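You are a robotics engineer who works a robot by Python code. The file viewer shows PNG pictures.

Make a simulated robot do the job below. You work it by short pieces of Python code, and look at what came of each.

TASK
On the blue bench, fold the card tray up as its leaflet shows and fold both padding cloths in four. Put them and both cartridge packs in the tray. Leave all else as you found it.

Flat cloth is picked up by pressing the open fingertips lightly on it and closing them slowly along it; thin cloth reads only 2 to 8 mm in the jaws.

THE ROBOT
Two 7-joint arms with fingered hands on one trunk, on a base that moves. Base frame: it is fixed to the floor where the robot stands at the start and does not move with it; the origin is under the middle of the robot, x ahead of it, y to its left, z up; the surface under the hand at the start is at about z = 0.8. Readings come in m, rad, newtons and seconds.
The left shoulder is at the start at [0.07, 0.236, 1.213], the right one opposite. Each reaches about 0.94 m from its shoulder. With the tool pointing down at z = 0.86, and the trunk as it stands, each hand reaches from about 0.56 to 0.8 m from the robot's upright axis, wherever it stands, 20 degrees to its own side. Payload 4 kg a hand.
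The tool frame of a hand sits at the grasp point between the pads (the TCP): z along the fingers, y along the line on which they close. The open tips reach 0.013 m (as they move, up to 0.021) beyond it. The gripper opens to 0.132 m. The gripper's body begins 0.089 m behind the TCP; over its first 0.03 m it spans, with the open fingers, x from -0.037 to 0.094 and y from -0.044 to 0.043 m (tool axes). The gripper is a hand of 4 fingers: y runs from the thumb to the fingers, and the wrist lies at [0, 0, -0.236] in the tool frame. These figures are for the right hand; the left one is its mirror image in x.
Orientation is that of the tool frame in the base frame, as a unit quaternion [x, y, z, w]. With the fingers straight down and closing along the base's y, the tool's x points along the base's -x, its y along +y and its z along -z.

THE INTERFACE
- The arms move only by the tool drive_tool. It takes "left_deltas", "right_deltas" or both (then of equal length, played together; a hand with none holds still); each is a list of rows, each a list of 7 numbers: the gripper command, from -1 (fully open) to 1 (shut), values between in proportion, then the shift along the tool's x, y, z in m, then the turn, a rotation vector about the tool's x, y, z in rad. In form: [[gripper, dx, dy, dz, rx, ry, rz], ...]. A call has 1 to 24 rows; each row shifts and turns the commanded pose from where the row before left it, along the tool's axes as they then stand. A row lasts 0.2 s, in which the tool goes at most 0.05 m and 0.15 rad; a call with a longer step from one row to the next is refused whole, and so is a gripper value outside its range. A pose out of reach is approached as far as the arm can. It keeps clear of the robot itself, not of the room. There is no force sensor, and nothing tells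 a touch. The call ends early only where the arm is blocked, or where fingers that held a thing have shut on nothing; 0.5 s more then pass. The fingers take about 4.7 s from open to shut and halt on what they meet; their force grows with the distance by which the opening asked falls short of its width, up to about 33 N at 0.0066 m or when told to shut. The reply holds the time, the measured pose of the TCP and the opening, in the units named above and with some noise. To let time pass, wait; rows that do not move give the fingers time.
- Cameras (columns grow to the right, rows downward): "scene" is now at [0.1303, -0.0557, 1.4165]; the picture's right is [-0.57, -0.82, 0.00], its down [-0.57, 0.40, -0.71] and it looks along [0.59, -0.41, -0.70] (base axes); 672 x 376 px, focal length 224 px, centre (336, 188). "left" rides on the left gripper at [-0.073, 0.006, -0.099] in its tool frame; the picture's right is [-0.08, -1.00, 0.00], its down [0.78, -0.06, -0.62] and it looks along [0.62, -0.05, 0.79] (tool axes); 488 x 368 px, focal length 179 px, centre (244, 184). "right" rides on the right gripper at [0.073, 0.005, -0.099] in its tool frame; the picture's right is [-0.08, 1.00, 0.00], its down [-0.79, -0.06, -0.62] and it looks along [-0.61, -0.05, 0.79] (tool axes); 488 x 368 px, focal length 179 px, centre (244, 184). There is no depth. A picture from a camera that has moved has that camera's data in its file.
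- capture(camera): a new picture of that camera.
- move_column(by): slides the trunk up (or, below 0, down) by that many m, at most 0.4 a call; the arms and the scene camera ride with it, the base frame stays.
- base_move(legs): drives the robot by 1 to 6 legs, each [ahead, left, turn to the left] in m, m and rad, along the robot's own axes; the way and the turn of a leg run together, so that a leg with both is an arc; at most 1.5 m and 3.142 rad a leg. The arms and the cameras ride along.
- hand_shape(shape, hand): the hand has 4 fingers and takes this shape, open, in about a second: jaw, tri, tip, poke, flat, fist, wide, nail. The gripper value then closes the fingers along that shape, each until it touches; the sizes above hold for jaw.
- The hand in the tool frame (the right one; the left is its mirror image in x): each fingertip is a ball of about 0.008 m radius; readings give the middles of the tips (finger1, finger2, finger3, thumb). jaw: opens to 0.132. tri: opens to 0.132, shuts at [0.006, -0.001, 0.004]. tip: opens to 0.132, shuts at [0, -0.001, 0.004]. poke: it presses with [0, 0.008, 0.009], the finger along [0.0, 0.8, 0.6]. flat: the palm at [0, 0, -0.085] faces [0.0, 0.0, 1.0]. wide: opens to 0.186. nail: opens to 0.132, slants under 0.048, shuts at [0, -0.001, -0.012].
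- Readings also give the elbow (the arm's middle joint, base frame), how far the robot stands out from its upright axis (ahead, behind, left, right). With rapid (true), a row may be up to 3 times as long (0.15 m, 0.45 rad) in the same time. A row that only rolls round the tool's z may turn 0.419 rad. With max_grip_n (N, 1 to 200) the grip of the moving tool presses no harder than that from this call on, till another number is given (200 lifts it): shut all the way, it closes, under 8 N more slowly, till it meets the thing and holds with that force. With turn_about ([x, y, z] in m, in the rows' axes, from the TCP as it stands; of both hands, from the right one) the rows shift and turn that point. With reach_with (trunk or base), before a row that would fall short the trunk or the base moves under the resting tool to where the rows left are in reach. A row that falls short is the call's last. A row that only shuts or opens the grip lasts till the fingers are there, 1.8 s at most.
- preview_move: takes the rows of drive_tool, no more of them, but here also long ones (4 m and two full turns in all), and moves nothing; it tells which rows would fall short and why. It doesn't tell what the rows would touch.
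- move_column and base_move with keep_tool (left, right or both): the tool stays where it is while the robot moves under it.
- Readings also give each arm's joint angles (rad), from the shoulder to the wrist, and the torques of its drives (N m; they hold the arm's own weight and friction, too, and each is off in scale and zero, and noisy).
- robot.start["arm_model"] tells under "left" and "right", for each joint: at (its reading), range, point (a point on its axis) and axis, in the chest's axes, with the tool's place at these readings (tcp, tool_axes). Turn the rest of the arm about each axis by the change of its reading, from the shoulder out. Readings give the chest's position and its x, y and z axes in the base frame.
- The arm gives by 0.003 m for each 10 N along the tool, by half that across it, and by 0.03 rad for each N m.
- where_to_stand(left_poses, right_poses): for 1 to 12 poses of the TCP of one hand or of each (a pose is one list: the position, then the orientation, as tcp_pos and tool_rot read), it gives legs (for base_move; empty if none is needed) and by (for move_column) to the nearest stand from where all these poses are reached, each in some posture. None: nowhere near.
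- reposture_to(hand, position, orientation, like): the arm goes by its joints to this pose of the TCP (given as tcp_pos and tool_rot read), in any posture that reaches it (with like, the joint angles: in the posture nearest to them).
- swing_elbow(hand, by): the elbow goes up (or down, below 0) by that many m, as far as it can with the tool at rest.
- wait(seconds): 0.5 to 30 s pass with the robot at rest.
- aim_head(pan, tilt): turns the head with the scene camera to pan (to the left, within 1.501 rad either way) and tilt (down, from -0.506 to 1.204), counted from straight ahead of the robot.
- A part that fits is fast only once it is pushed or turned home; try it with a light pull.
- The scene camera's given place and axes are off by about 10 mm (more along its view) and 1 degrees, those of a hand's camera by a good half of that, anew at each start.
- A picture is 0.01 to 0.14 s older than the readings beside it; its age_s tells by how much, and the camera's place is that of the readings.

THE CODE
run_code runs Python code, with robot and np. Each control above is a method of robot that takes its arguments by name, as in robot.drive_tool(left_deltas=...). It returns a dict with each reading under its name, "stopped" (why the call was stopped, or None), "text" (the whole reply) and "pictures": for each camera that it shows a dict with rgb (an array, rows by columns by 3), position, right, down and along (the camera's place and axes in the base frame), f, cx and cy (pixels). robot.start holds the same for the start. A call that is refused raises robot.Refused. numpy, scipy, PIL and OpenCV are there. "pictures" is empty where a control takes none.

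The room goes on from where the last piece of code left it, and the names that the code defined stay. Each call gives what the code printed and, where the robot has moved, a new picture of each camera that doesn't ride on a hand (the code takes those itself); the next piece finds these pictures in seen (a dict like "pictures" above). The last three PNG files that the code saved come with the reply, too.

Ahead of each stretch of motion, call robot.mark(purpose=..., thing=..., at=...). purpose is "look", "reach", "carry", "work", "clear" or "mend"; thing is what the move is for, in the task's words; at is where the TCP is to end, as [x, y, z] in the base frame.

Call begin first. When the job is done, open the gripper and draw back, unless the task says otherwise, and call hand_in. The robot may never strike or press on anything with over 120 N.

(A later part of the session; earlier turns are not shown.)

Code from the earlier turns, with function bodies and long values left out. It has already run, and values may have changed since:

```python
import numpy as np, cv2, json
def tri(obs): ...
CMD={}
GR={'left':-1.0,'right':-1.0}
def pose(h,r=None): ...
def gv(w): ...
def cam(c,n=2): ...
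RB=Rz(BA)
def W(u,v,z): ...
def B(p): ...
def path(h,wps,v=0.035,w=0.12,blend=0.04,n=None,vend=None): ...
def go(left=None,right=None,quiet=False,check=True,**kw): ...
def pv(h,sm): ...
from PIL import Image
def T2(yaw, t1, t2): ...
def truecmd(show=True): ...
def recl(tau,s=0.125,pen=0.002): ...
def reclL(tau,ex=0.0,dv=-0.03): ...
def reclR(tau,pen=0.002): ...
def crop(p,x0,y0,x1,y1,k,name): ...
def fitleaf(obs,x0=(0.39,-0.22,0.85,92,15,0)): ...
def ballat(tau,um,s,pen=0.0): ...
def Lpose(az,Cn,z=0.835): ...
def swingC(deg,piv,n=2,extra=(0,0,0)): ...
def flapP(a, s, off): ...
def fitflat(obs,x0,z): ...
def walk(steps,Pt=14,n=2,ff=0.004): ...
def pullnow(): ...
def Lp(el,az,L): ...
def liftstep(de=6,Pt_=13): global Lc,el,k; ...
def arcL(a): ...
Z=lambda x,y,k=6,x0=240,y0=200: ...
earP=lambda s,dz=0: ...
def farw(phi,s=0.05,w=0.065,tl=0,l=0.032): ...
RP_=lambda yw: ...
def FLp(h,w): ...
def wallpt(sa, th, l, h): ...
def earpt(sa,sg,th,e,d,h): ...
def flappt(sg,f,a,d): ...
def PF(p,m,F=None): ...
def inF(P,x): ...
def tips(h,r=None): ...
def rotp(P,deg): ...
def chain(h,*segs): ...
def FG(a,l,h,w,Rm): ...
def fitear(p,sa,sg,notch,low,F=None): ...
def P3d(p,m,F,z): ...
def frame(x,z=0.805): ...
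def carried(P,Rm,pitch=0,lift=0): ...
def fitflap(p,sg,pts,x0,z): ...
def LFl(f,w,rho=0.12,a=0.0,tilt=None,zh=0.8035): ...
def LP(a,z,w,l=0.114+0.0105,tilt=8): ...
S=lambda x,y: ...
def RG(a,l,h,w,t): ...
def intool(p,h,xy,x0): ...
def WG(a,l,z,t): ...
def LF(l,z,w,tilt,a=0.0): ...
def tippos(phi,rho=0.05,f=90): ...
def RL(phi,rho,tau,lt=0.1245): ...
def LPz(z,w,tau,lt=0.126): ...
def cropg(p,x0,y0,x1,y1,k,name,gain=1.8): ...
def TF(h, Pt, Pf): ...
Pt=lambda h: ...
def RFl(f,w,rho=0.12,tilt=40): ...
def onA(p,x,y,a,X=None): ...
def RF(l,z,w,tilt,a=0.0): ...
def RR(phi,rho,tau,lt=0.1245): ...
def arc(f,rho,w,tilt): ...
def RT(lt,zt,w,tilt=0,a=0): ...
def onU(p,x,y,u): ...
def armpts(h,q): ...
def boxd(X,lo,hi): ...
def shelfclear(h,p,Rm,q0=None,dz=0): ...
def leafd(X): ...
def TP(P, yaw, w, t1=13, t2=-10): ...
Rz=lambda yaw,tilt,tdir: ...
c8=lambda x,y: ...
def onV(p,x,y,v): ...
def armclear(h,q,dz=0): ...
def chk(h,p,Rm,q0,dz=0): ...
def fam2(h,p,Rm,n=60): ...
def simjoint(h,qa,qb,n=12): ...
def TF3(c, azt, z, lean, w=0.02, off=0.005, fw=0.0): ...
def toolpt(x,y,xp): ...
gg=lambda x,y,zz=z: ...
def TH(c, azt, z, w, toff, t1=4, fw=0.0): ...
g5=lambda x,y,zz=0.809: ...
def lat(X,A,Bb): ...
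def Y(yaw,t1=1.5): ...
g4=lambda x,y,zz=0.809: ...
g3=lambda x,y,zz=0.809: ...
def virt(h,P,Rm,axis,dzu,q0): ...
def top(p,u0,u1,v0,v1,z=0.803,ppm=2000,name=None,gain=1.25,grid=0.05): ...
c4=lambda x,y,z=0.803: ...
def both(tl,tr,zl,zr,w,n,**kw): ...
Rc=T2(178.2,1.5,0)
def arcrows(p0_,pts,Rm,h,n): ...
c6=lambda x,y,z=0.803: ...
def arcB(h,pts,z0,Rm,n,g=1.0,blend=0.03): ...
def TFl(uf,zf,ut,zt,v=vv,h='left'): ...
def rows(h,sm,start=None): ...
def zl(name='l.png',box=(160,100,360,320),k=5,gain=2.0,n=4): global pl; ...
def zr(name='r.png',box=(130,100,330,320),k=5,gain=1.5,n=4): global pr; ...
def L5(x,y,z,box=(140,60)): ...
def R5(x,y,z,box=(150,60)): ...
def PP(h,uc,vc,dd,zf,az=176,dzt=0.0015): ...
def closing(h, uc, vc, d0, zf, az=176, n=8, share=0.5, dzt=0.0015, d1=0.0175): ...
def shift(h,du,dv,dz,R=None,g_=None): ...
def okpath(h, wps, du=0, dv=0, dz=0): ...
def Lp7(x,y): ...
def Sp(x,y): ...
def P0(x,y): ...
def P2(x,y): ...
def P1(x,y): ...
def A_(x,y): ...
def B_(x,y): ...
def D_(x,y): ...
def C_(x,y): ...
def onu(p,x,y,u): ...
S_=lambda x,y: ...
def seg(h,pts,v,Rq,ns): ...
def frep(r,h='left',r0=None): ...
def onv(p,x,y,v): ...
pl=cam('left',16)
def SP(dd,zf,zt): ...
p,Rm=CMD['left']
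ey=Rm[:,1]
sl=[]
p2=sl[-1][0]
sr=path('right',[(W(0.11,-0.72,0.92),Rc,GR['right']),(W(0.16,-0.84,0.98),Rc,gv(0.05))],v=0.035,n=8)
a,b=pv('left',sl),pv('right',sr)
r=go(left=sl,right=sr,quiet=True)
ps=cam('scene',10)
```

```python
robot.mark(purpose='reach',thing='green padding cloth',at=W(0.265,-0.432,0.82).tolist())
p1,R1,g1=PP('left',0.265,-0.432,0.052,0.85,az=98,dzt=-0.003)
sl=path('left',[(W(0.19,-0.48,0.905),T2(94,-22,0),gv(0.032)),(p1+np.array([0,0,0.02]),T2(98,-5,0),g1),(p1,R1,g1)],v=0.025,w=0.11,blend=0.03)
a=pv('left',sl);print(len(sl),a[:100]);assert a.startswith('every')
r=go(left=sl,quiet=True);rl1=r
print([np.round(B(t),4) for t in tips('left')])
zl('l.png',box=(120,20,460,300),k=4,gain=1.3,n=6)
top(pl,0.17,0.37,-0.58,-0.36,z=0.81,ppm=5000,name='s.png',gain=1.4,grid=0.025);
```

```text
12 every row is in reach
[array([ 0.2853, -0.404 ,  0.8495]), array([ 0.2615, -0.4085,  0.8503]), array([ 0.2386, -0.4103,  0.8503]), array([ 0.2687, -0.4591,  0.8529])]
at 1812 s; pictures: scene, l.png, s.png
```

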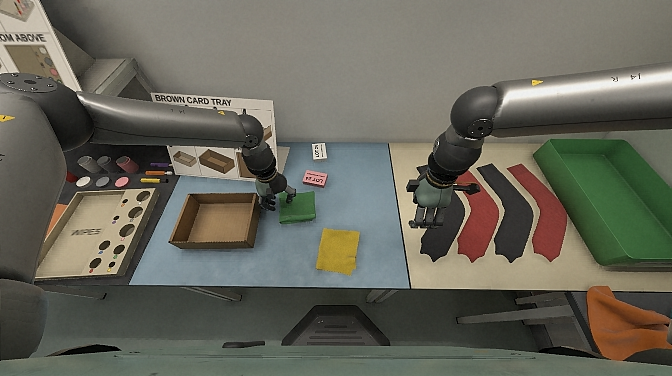

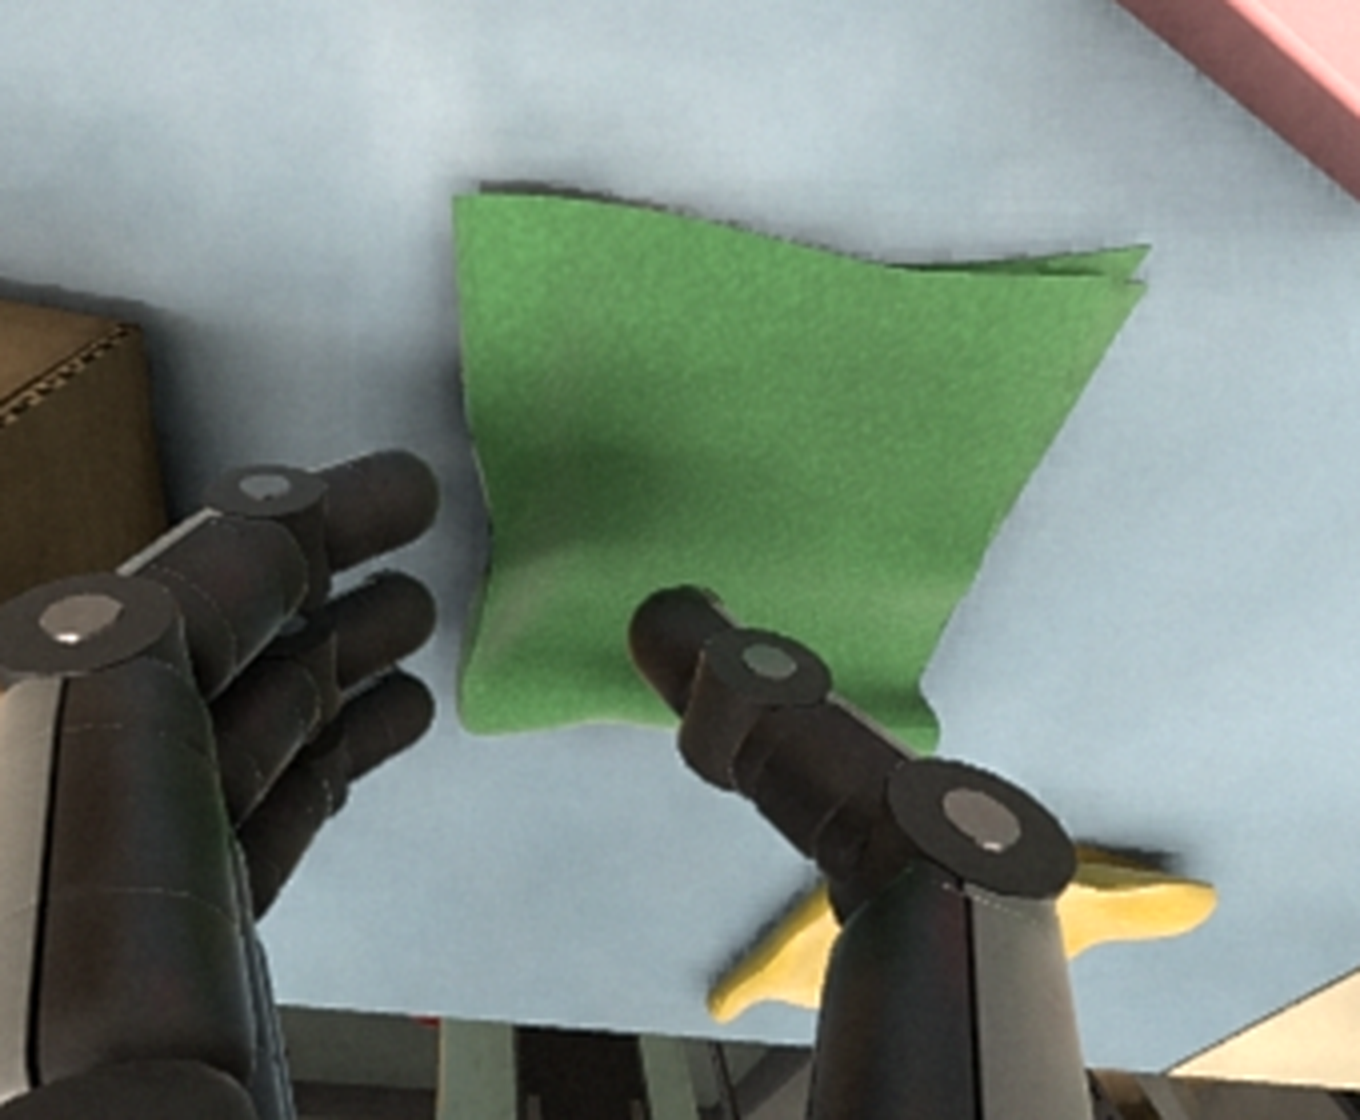

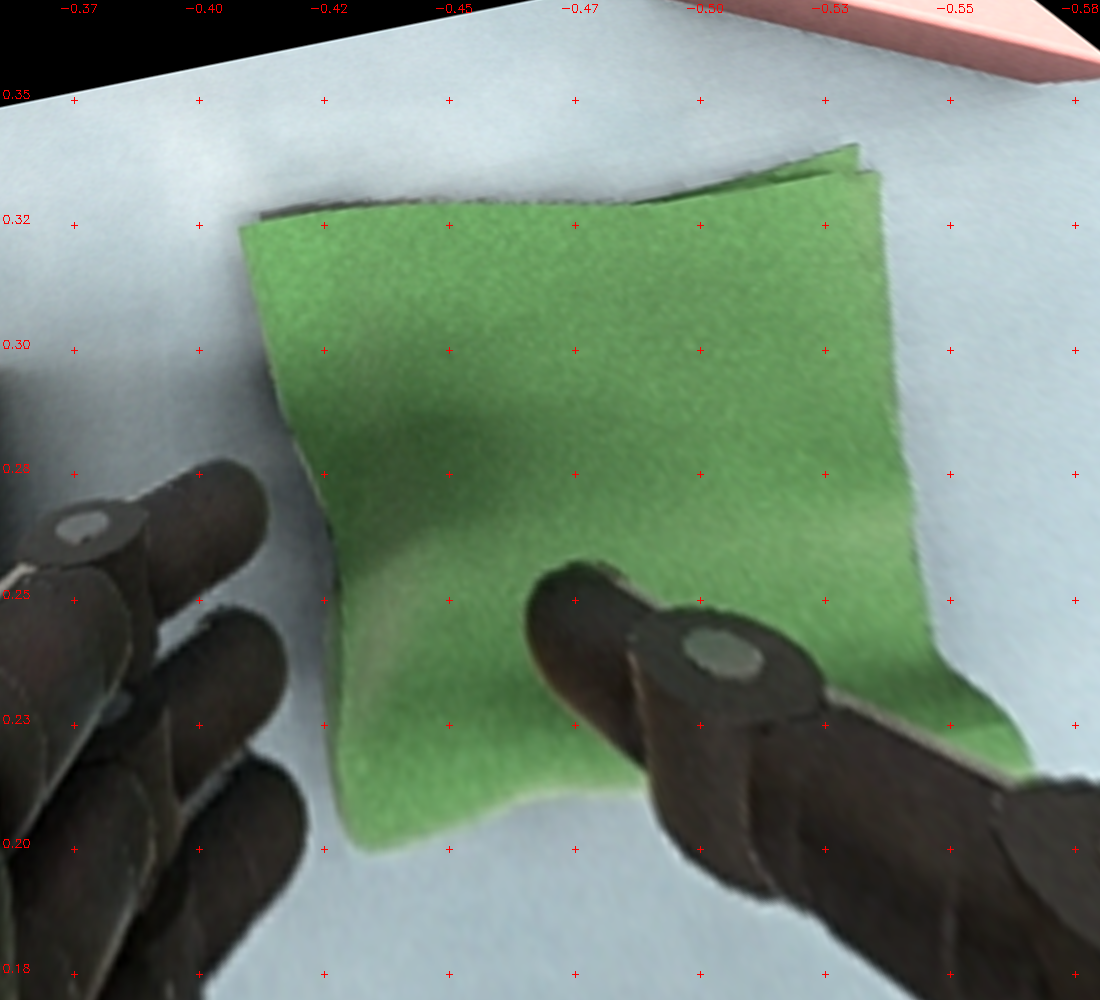

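```python
uc,vc=0.2645,-0.4315
sl=[PP('left',uc,vc,0.047,z,az=98,dzt=-0.002) for z in (0.84,0.829,0.82,0.815,0.8122)]
r=go(left=sl,quiet=True);frep(r)
zl('l.png',box=(150,80,400,280),k=5,gain=1.6,n=6)
```

```text
left F [ 0.3 -0.2  2.3] err [ 0.8 -0.9  0.6] tips z [0.8133, 0.8126, 0.8123, 0.8153] loc dz [-1.   0.5  0.8 -0.5] w 0.0304
at 1813 s; pictures: scene, l.png
```

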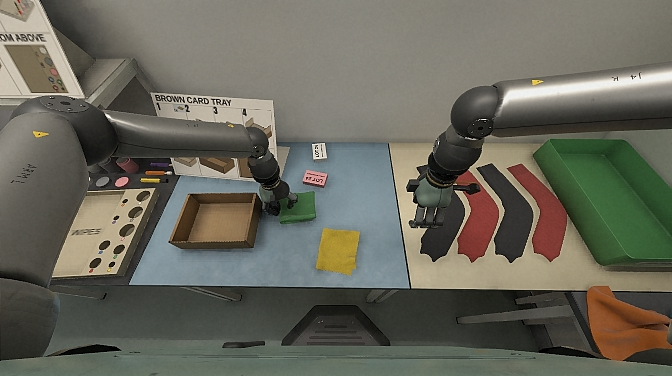

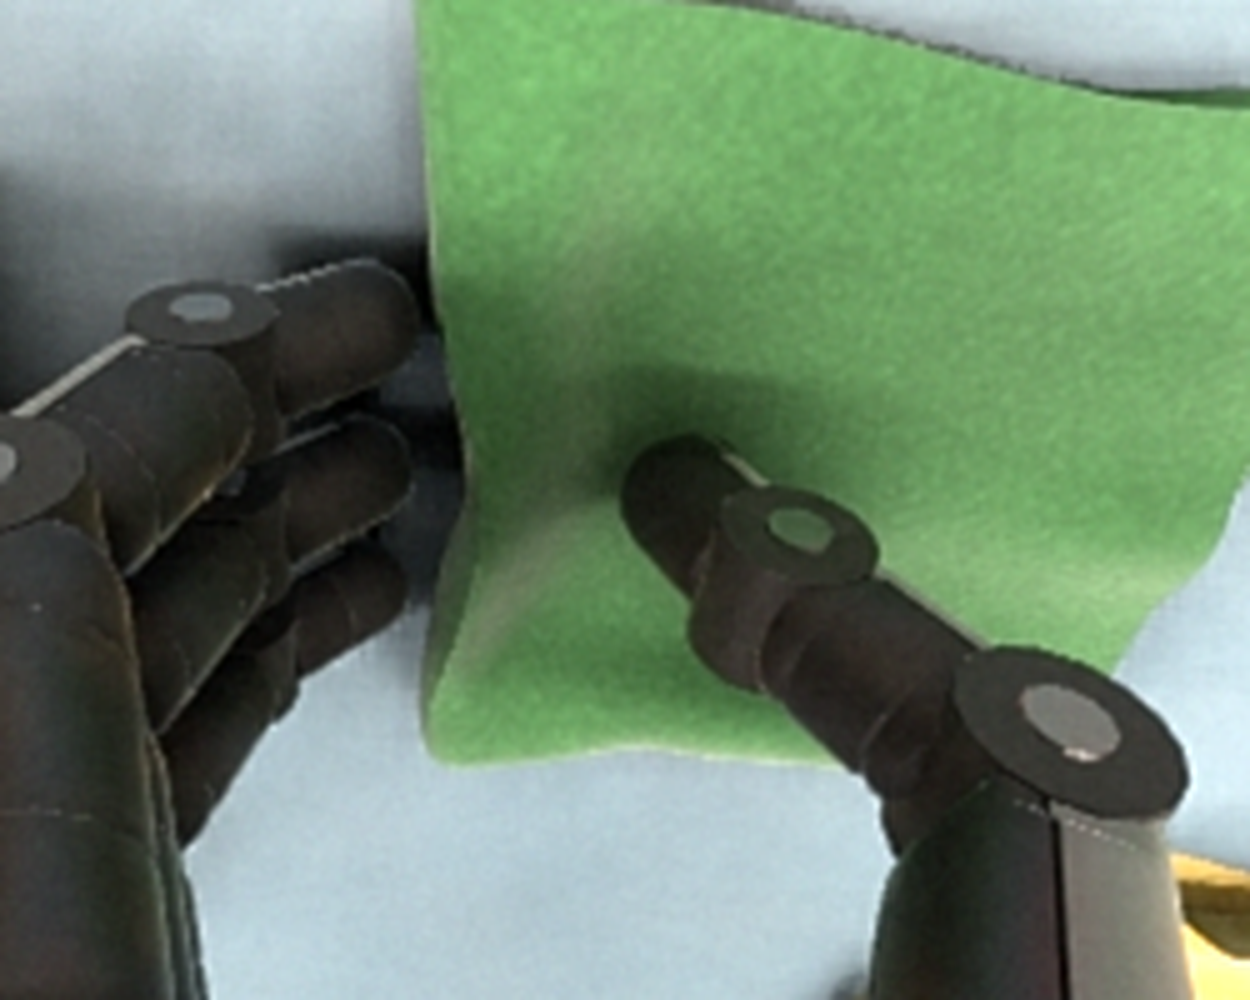

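```python
robot.mark(purpose='work',thing='green padding cloth, pinch its fold',at=W(0.265,-0.437,0.817).tolist())
cl=closing('left',uc,vc,0.047,0.812,az=98,n=7,share=0.7,dzt=-0.0008)
r=go(left=[PP('left',uc,vc,0.047,0.812,az=98,dzt=-0.0008)]+cl[:4],quiet=True,max_grip_n=3);frep(r)
zl('l.png',box=(150,80,400,280),k=5,gain=1.6,n=6)
```

```text
left F [ 0.9 -0.9  3.2] err [ 1.  -1.5  1.6] tips z [0.8133, 0.8135, 0.8134, 0.8155] loc dz [-0.2  0.3  0.3 -1. ] w 0.0203
at 1815 s; pictures: scene, l.png
```

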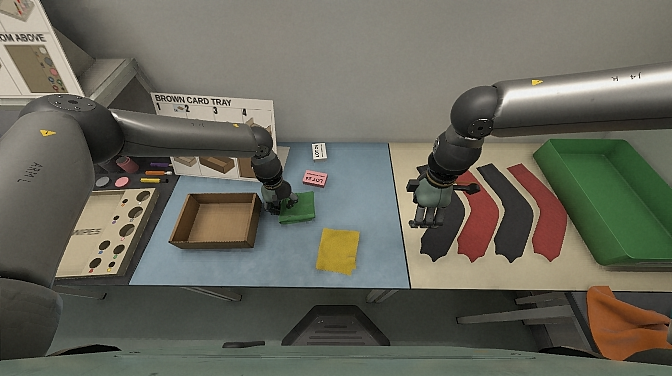

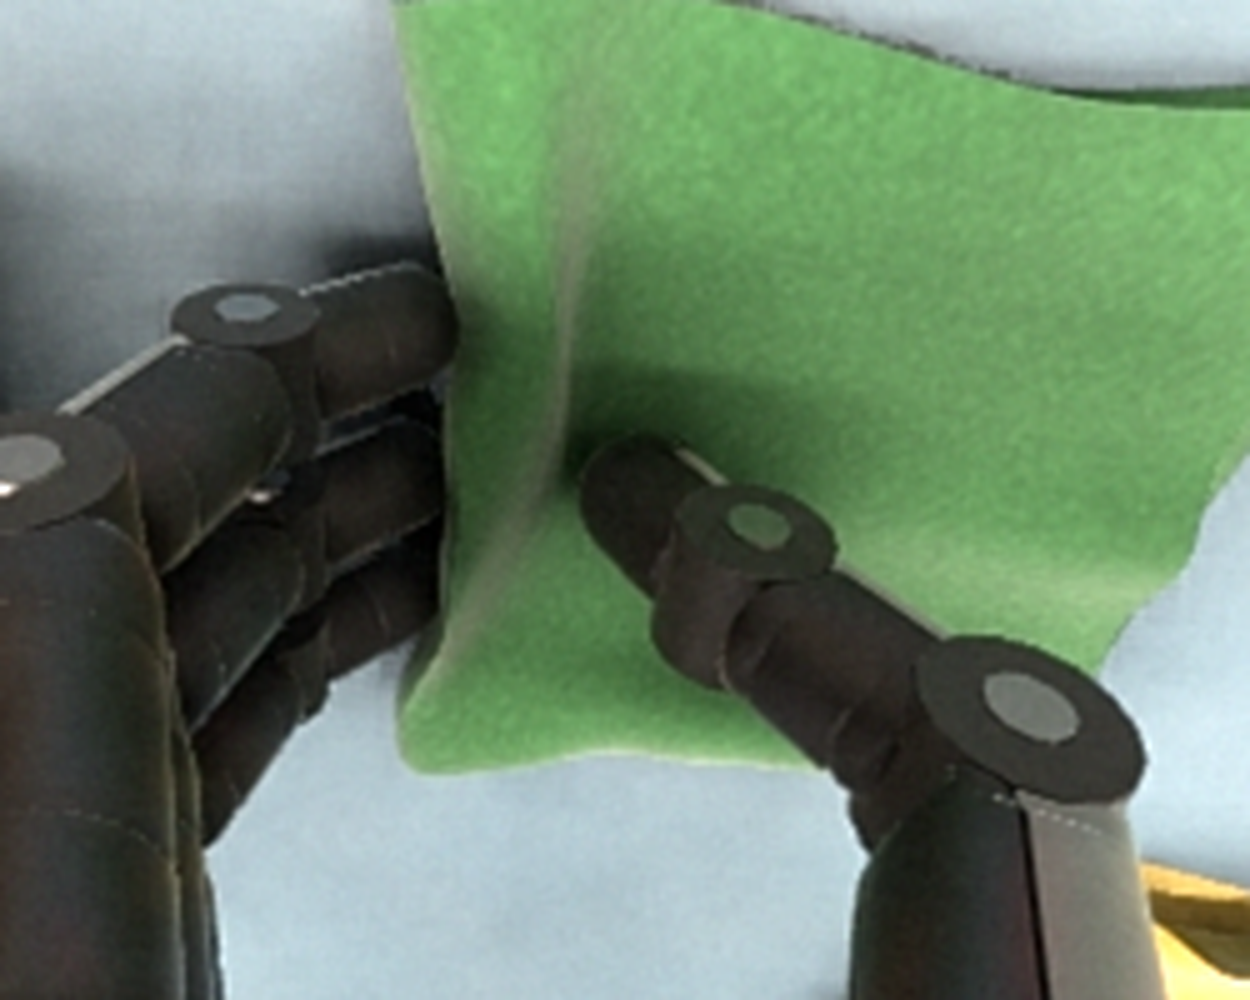

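```python
up=lambda s,dz,g_=None:(s[0]+np.array([0,0,dz]),s[1],s[2] if g_ is None else g_)
r=go(left=[up(cl[4],0.0003),up(cl[5],0.0007),up(cl[6],0.0012),up(cl[6],0.0012,1.0)],quiet=True,max_grip_n=4);frep(r)
print(np.round(r['left_fingertips'],4).tolist())
zl('l.png',box=(150,60,400,280),k=5,gain=1.6,n=6)
```

```text
left F [0.5 0.  1.5] err [ 1.1 -0.6 -0. ] tips z [0.8132, 0.8139, 0.8128, 0.8159] loc dz [-0.5 -0.5  0.5 -1.8] w 0.0177
[[-0.0229, 0.0152, 0.005], [0.0007, 0.0143, 0.0042], [0.0231, 0.0151, 0.0052], [-0.0006, -0.015, 0.0022]]
at 1816 s; pictures: scene, l.png
```

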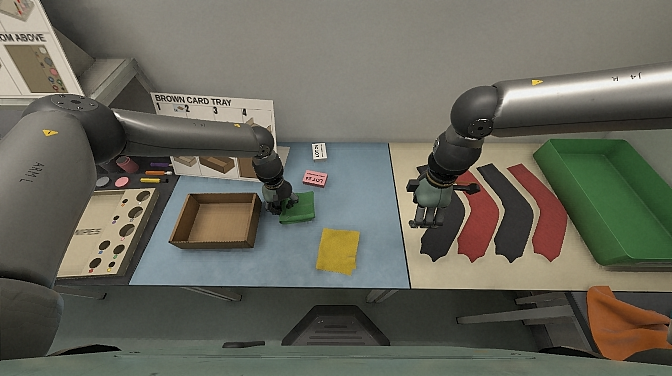

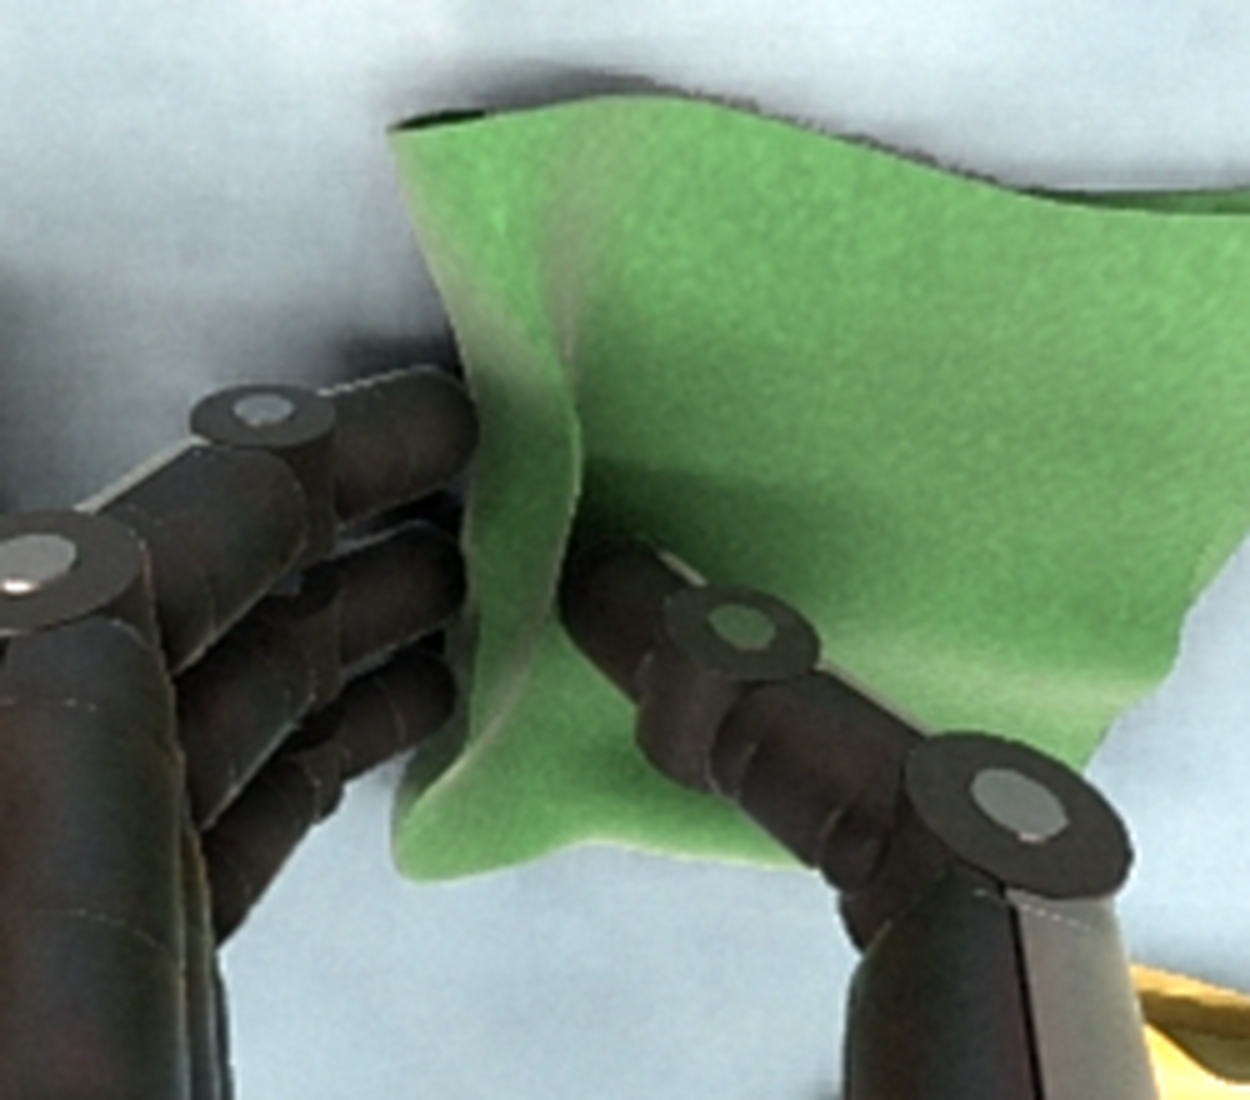

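```python
p,Rm=CMD['left']
r=go(left=[(p,Rm,1.0)]*3,quiet=True,max_grip_n=8);frep(r)
print(np.round(r['left_fingertips'],4).tolist())
zl('l.png',box=(150,60,400,280),k=5,gain=1.6,n=6)
```

```text
left F [ 0.3  0.2 -0.9] err [ 0.7 -0.9 -0. ] tips z [0.8142, 0.8141, 0.8143, 0.8166] loc dz [-1.5 -0.7 -0.9 -2.5] w 0.0117
[[-0.0235, 0.0111, 0.004], [0.0, 0.0117, 0.004], [0.0229, 0.0119, 0.0038], [0.0, -0.009, 0.0015]]
at 1817 s; pictures: scene, l.png
```

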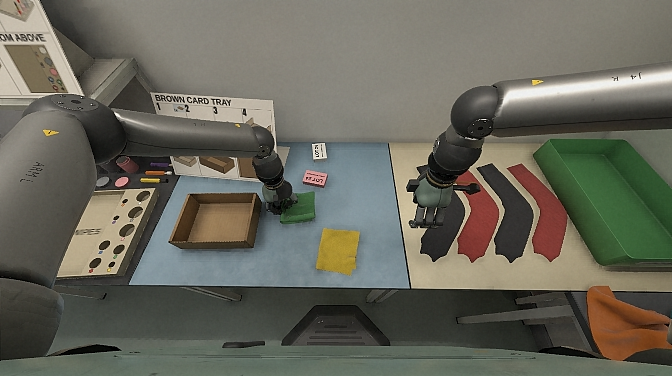

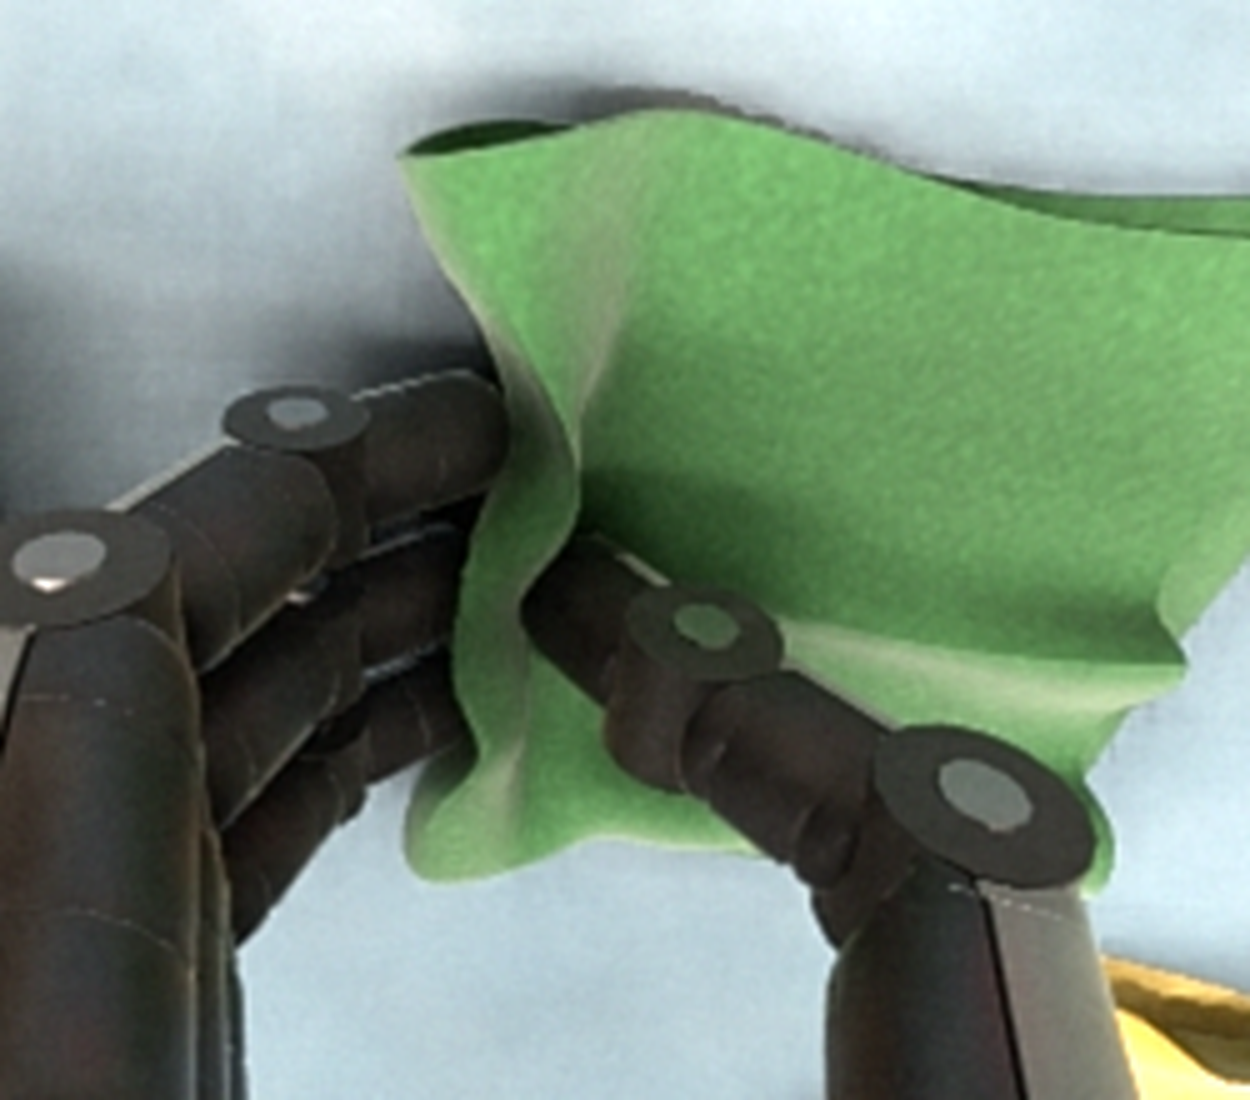

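```python
robot.mark(purpose='carry',thing='green padding cloth',at=W(0.20,-0.215,0.84).tolist())
R0=CMD['left'][1]
sl=path('left',[(W(0.266,-0.446,0.85),T2(98,-12,0),1.0),(W(0.262,-0.452,0.90),T2(96,-35,0),1.0),(W(0.245,-0.44,0.94),T2(93,-46,0),1.0),(W(0.20,-0.41,0.952),T2(91,-50,0),1.0)],v=0.015,w=0.09,blend=0.025)
a=pv('left',sl);print(len(sl),a[:200]);assert a.startswith('every')
r=go(left=sl,quiet=True,max_grip_n=5);frep(r)
print(np.round(r['left_fingertips'],4).tolist())
zl('l.png',box=(60,20,380,300),k=4,gain=1.5,n=4)
ps=cam('scene',6);crop(ps,200,160,330,270,8,'s.png')
zr('r.png',box=(190,230,300,330),k=10,gain=1.6,n=8)
```

```text
16 every row is in reach
left F [0.8 3.7 1.6] err [ 0.1 -0.9 -0.4] tips z [0.9421, 0.9414, 0.9423, 0.9575] loc dz [-1.2 -0.6 -0.6 -2.5] w 0.0081
[[-0.0233, 0.0088, 0.0043], [-0.0002, 0.0099, 0.0041], [0.0233, 0.0087, 0.0041], [0.0, -0.009, 0.0015]]
at 1822 s; pictures: scene, l.png, s.png, r.png
```

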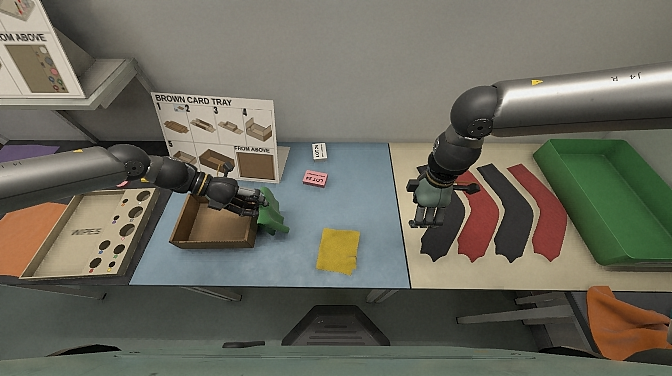

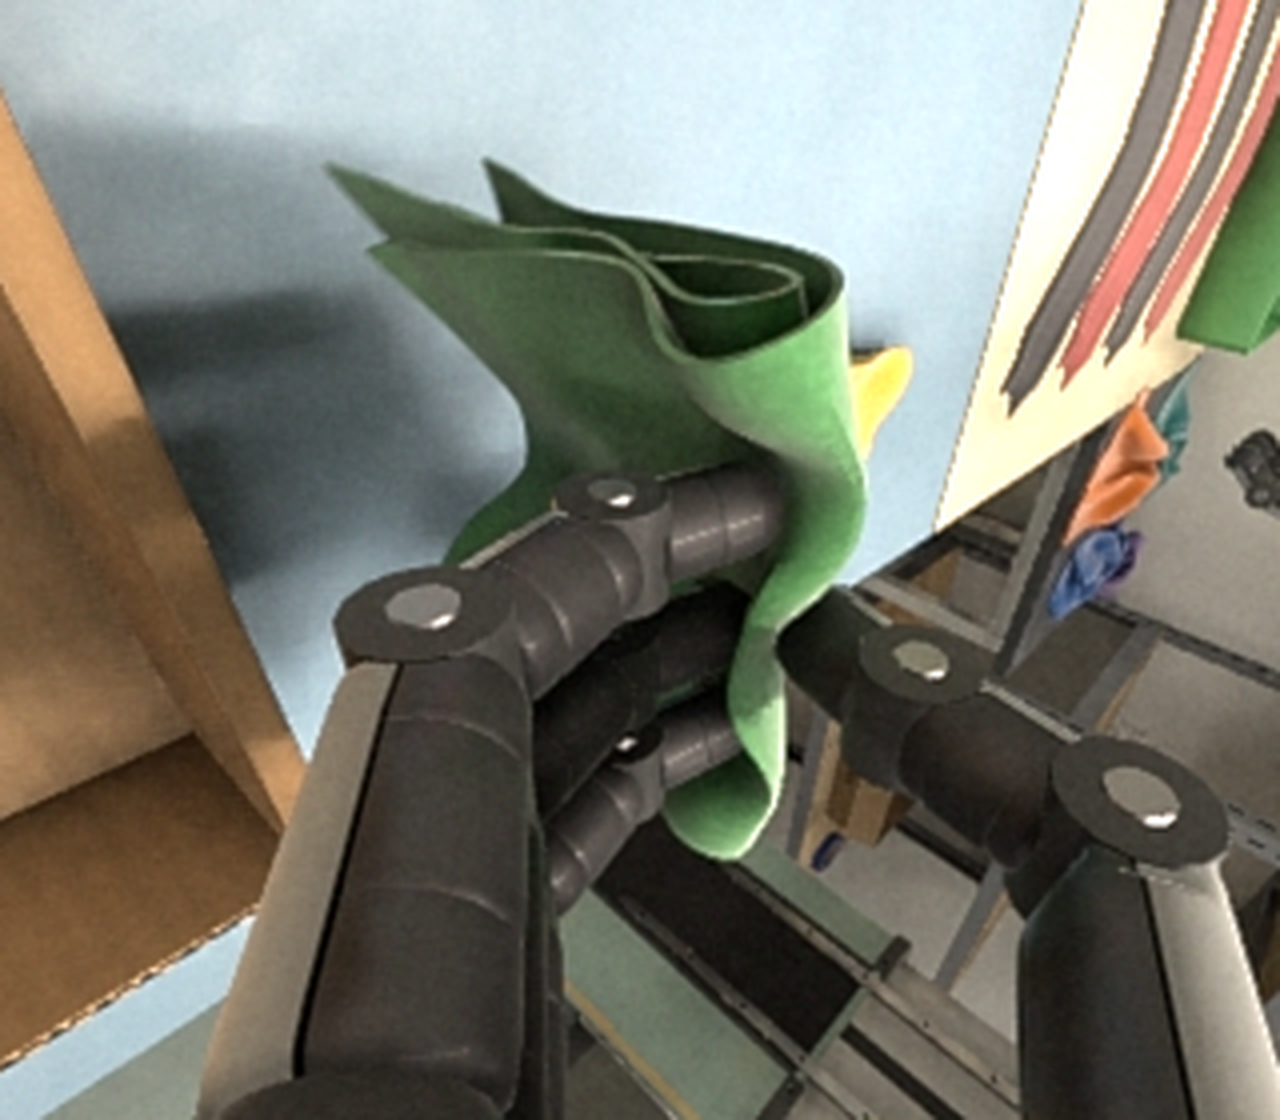

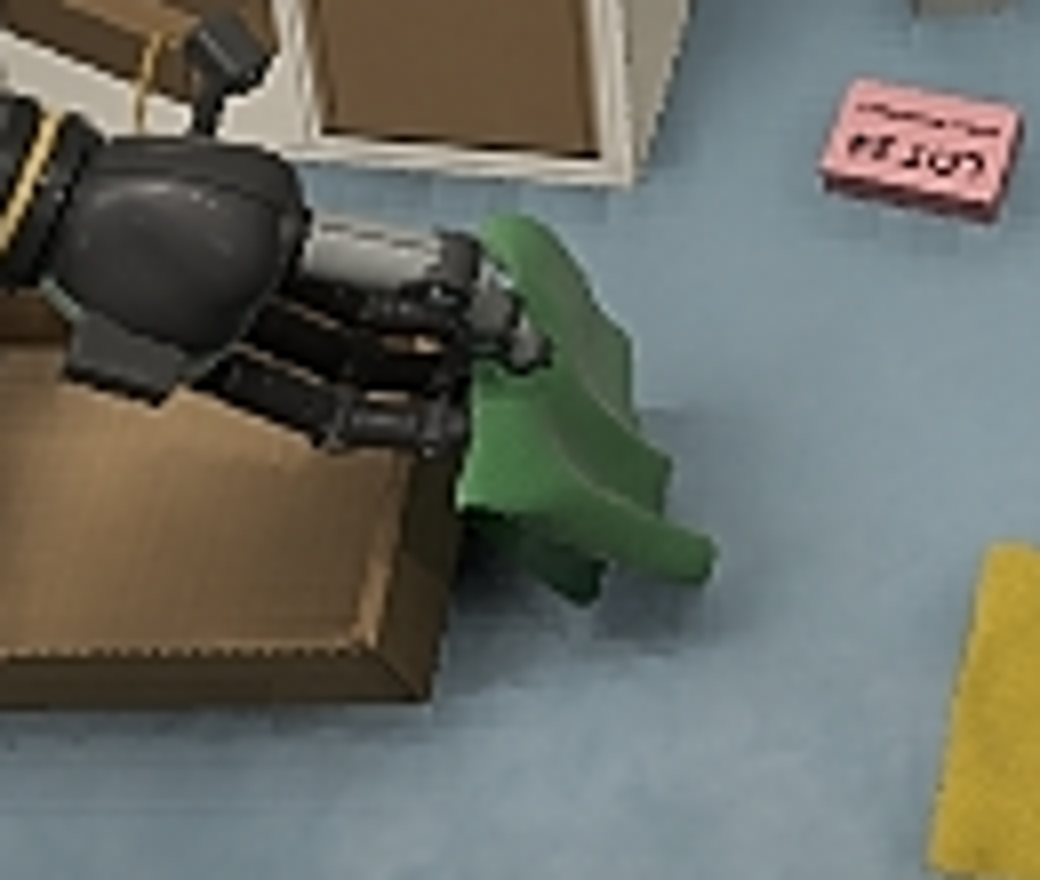

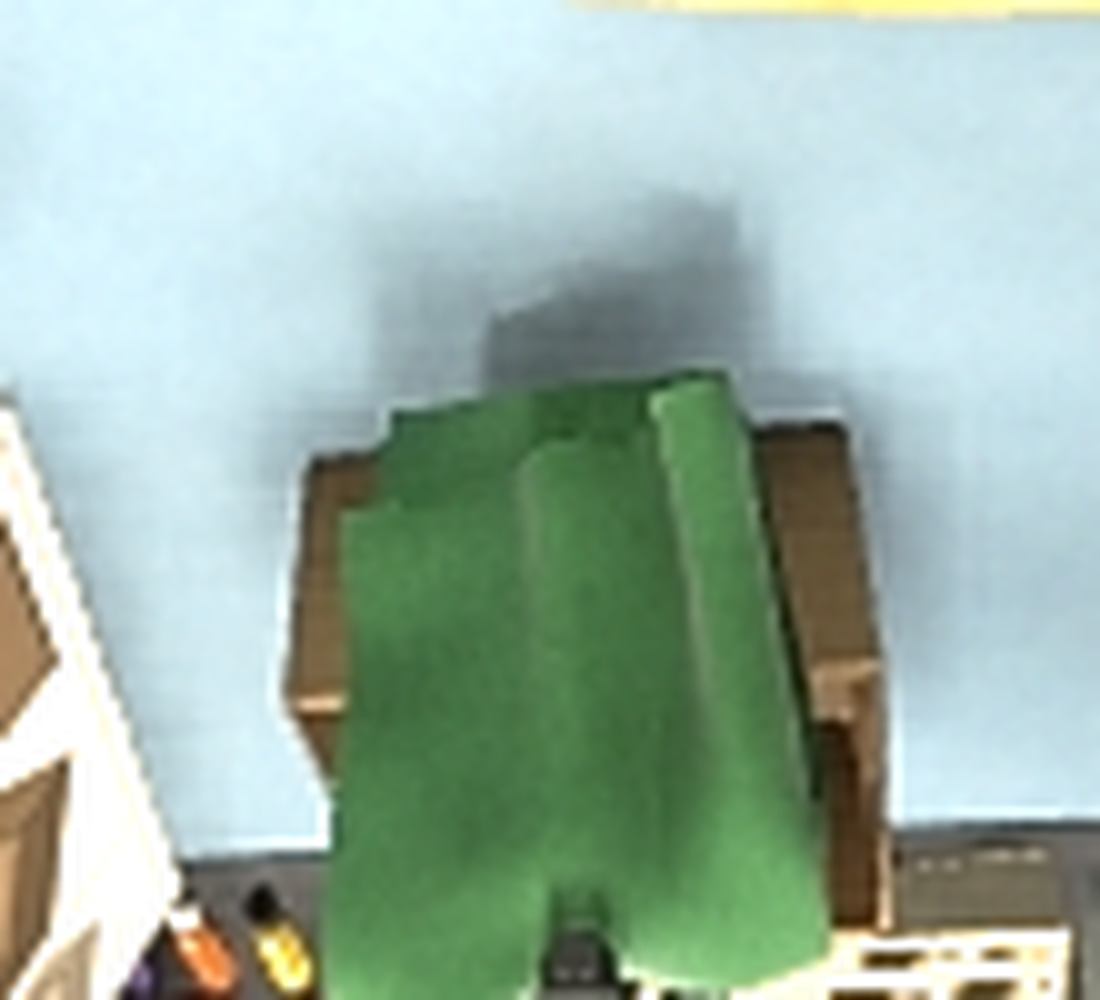

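```python
pr=cam('right',16);pl=cam('left',10);ps=cam('scene',12)
L_=lambda x,y:(pl,60+x/4-.38,20+y/4-.38)
R_=lambda x,y:(pr,190+x/10-.45,230+y/10-.45)
S_=lambda x,y:(ps,200+x/8-.44,160+y/8-.44)
for ln,lp in dict(P1=(370,248),P2=(325,163),P3=(485,158)).items():
    for rn,rp in dict(top=(345,515),low=(390,412)).items():
        X,e=tri([L_(*lp),R_(*rp)]);print(ln,rn,np.round(B(X),3),e)
X,e=tri([L_(485,158),S_(632,340)]);print('P3 s',np.round(B(X),3),e)
X,e=tri([R_(700,380),S_(712,565)]);print('near top',np.round(B(X),3),e)
X,e=tri([R_(725,372),S_(590,600)]);print('near low',np.round(B(X),3),e)
im=np.clip(np.asarray(pl['rgb'],float)*2.0,0,255).astype(np.uint8)
Image.fromarray(im[45:135,130:290]).resize((160*8,90*8),Image.LANCZOS).save('l.png')
```

```text
P1 top [ 0.259 -0.4    0.861] [array([ -0.3, -15. ]), array([3.4, 0.3])]
P1 low [ 0.251 -0.41   0.837] [array([-0.2, -6.5]), array([1.7, 0.2])]
P2 top [ 0.266 -0.396  0.858] [array([-0.3, -6.3]), array([1.3, 0. ])]
P2 low [ 0.259 -0.405  0.834] [array([0.2, 2.9]), array([-0.7, -0. ])]
P3 top [ 0.265 -0.42   0.868] [array([-0.,  0.]), array([-0.,  0.])]
P3 low [ 0.257 -0.433  0.847] [array([-0.3,  8. ]), array([-2.2,  0.1])]
P3 s [ 0.262 -0.425  0.857] [array([-1.9,  3.4]), array([ 0.5, -0.7])]
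near top [ 0.161 -0.471  0.861] [array([ 1.6, -1. ]), array([-0.2, -1.5])]
near low [ 0.156 -0.417  0.833] [array([ 1.3, -0.8]), array([-0.2, -1.3])]
at 1822 s; pictures: l.png
```

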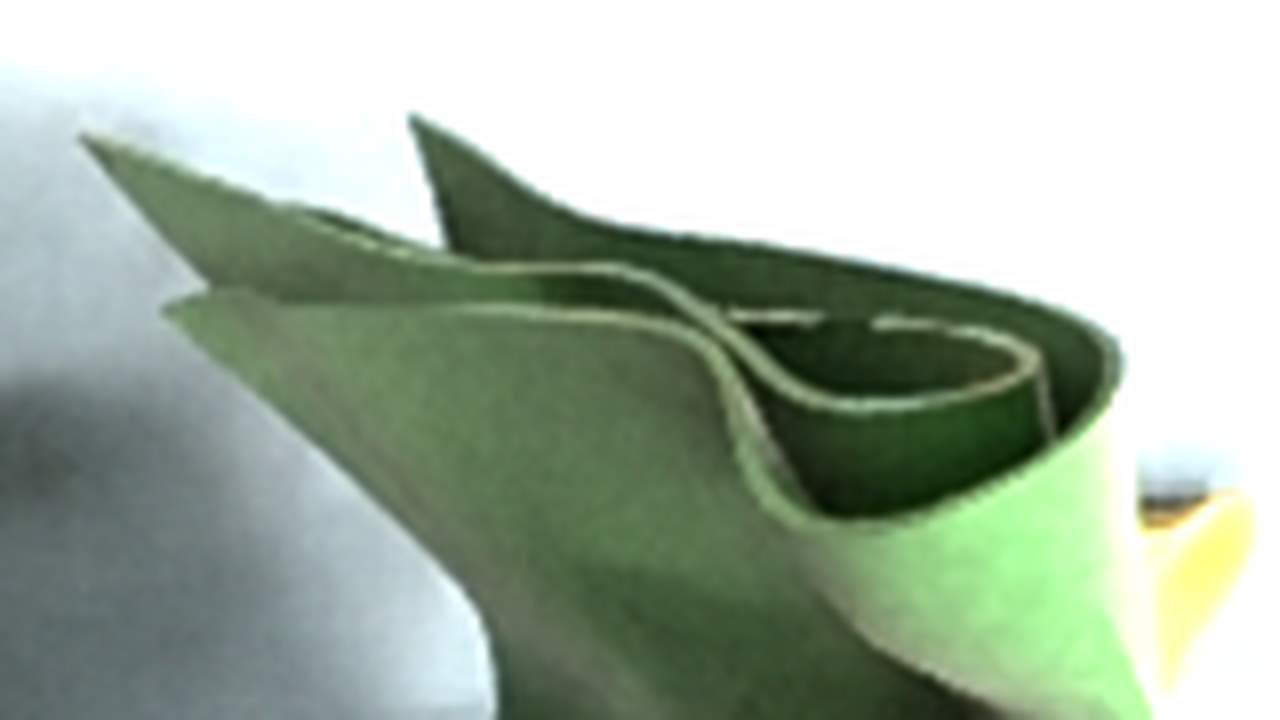

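```python
def clear_left(sm,w=0.005):
    best=1
    out=[(0.02+w/2,0.01),(0.046+w/2,-0.02),(0.052+w/3,-0.04),(0.048,-0.089),(0.046,-0.138),(0.04,-0.236)]
    pts=np.concatenate([np.linspace(out[i],out[i+1],12) for i in range(len(out)-1)])
    for p,Rm,_ in sm:
        for y,z in pts:
            q=B(p+Rm@np.array([0,y,z]))
            dv=-0.130-q[1];dz=q[2]-0.874
            d=np.hypot(max(dv,0),max(dz,0)) if (dv>0 or dz>0) else max(dv,dz)
            best=min(best,d)
    return round(best,4)
pts=[(-0.345,0.938,50),(-0.305,0.905,48),(-0.275,0.872,42),(-0.245,0.85,35),(-0.215,0.838,28)]
sl=path('left',[(W(0.196,v,z),T2(91,-t,0),1.0) for v,z,t in pts],v=0.014,w=0.2,blend=0.02)
a=pv('left',sl);print(len(sl),a[:200],clear_left(sl));assert a.startswith('every') and clear_left(sl)>0.006
r=go(left=sl,quiet=True);frep(r)
zl('l.png',box=(100,20,440,300),k=4,gain=1.6,n=6)
ps=cam('scene',6);crop(ps,155,160,285,270,8,'s.png')
```

```text
19 every row is in reach 0.0081
left F [1.4 0.9 3.5] err [ 0.2  0.3 -1.1] tips z [0.8289, 0.8286, 0.8293, 0.8398] loc dz [-1.2 -0.6 -0.6 -2.5] w 0.0081
at 1826 s; pictures: scene, l.png, s.png
```

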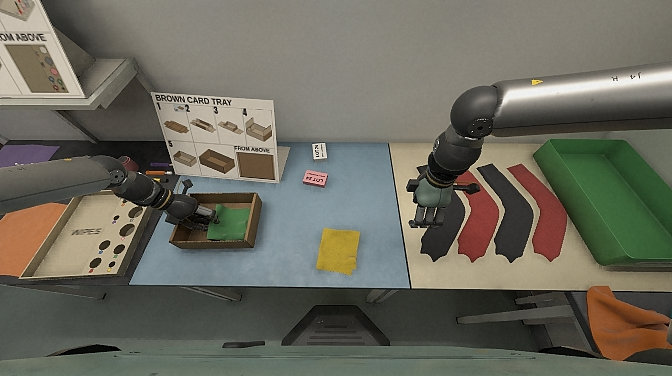

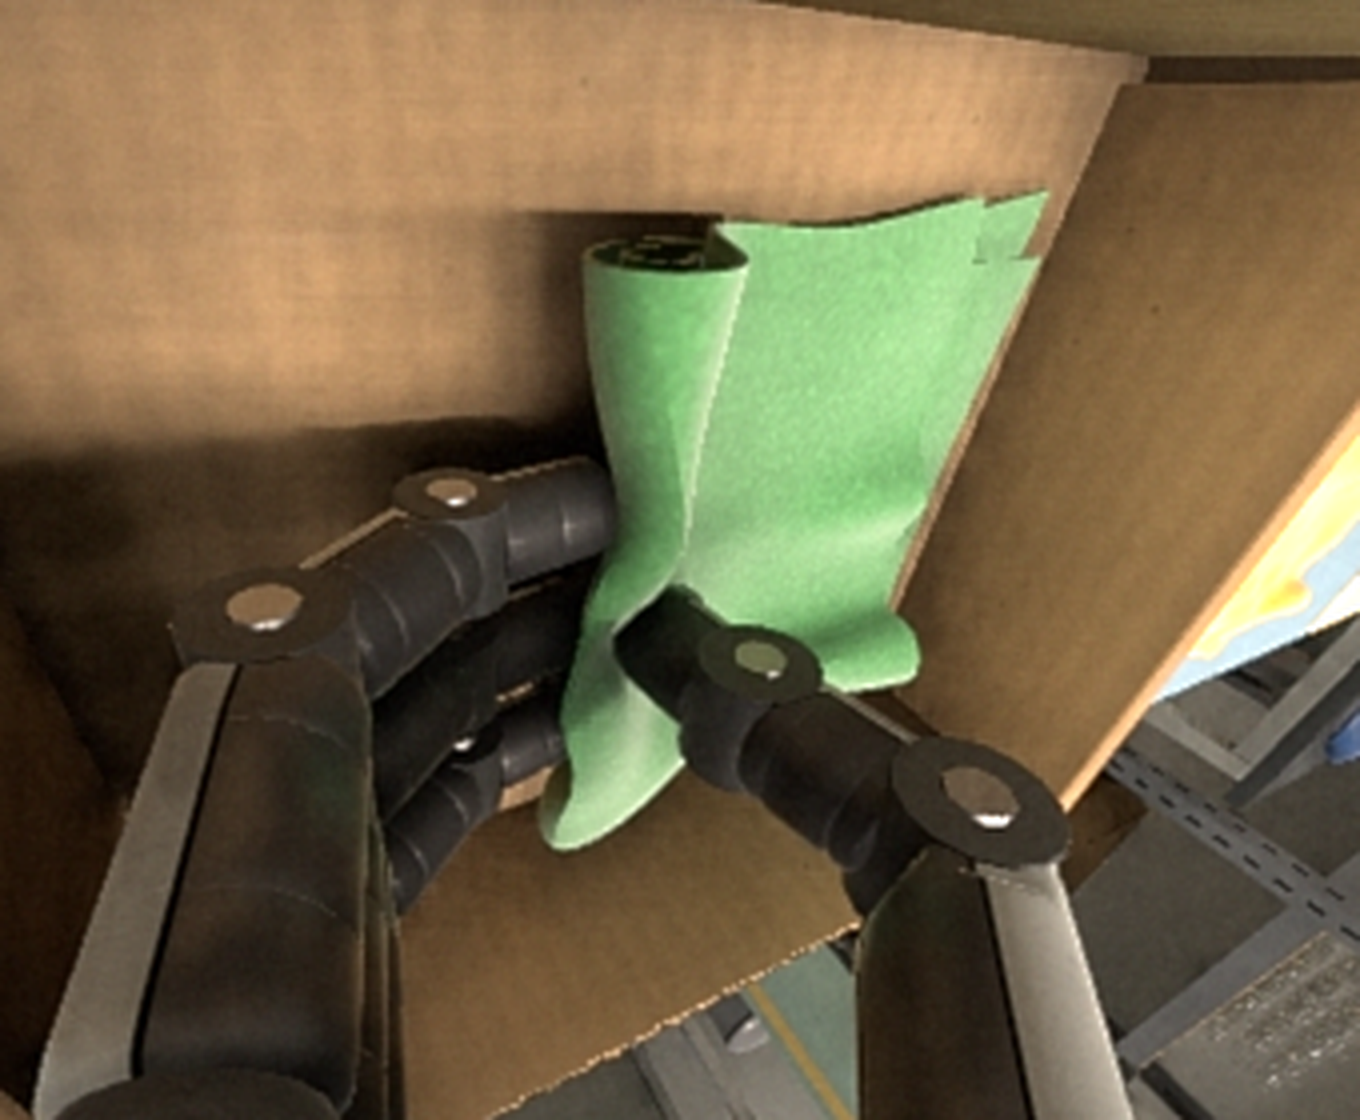

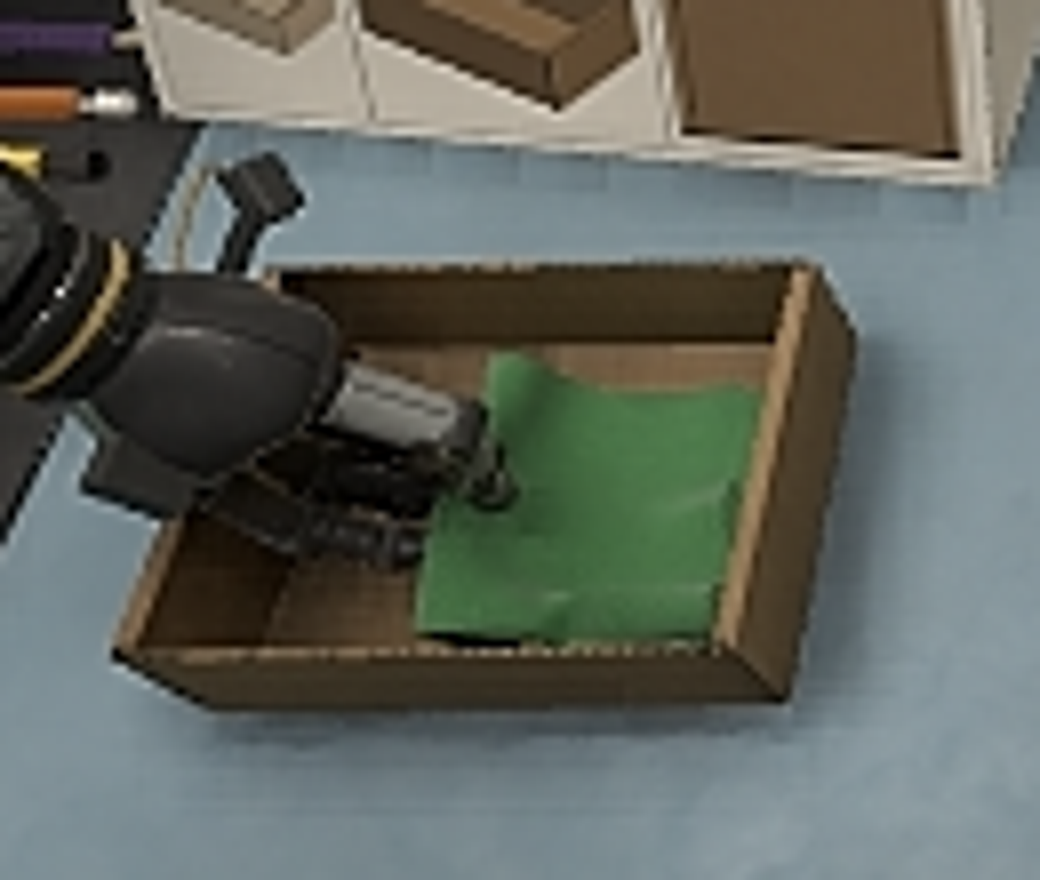

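```python
robot.mark(purpose='clear',thing='green padding cloth',at=W(0.19,-0.22,0.92).tolist())
s0=[(W(0.196,-0.212,0.833),T2(91,-23,0),1.0),(W(0.196,-0.209,0.828),T2(91,-19,0),1.0)]
for w,v,z,t in [(0.006,-0.209,0.828,17),(0.012,-0.208,0.829,14),(0.018,-0.206,0.831,11),(0.023,-0.204,0.836,8),(0.026,-0.203,0.848,6),(0.028,-0.203,0.865,5),(0.03,-0.205,0.885,5),(0.03,-0.215,0.905,5)]:
    s0.append((W(0.196,v,z),T2(91,-t,0),gv(w)))
print([clear_left([s],w=(1-s[2])*0.066+0.004) for s in s0])
a=pv('left',s0);print(a[:100])
```

```text
[np.float64(0.0096), np.float64(0.0096), np.float64(0.0108), np.float64(0.0117), np.float64(0.0101), np.float64(0.008), np.float64(0.0082), np.float64(0.011), np.float64(0.0256), np.float64(0.0469)]
every row is in reach
at 1826 s; pictures: scene
```

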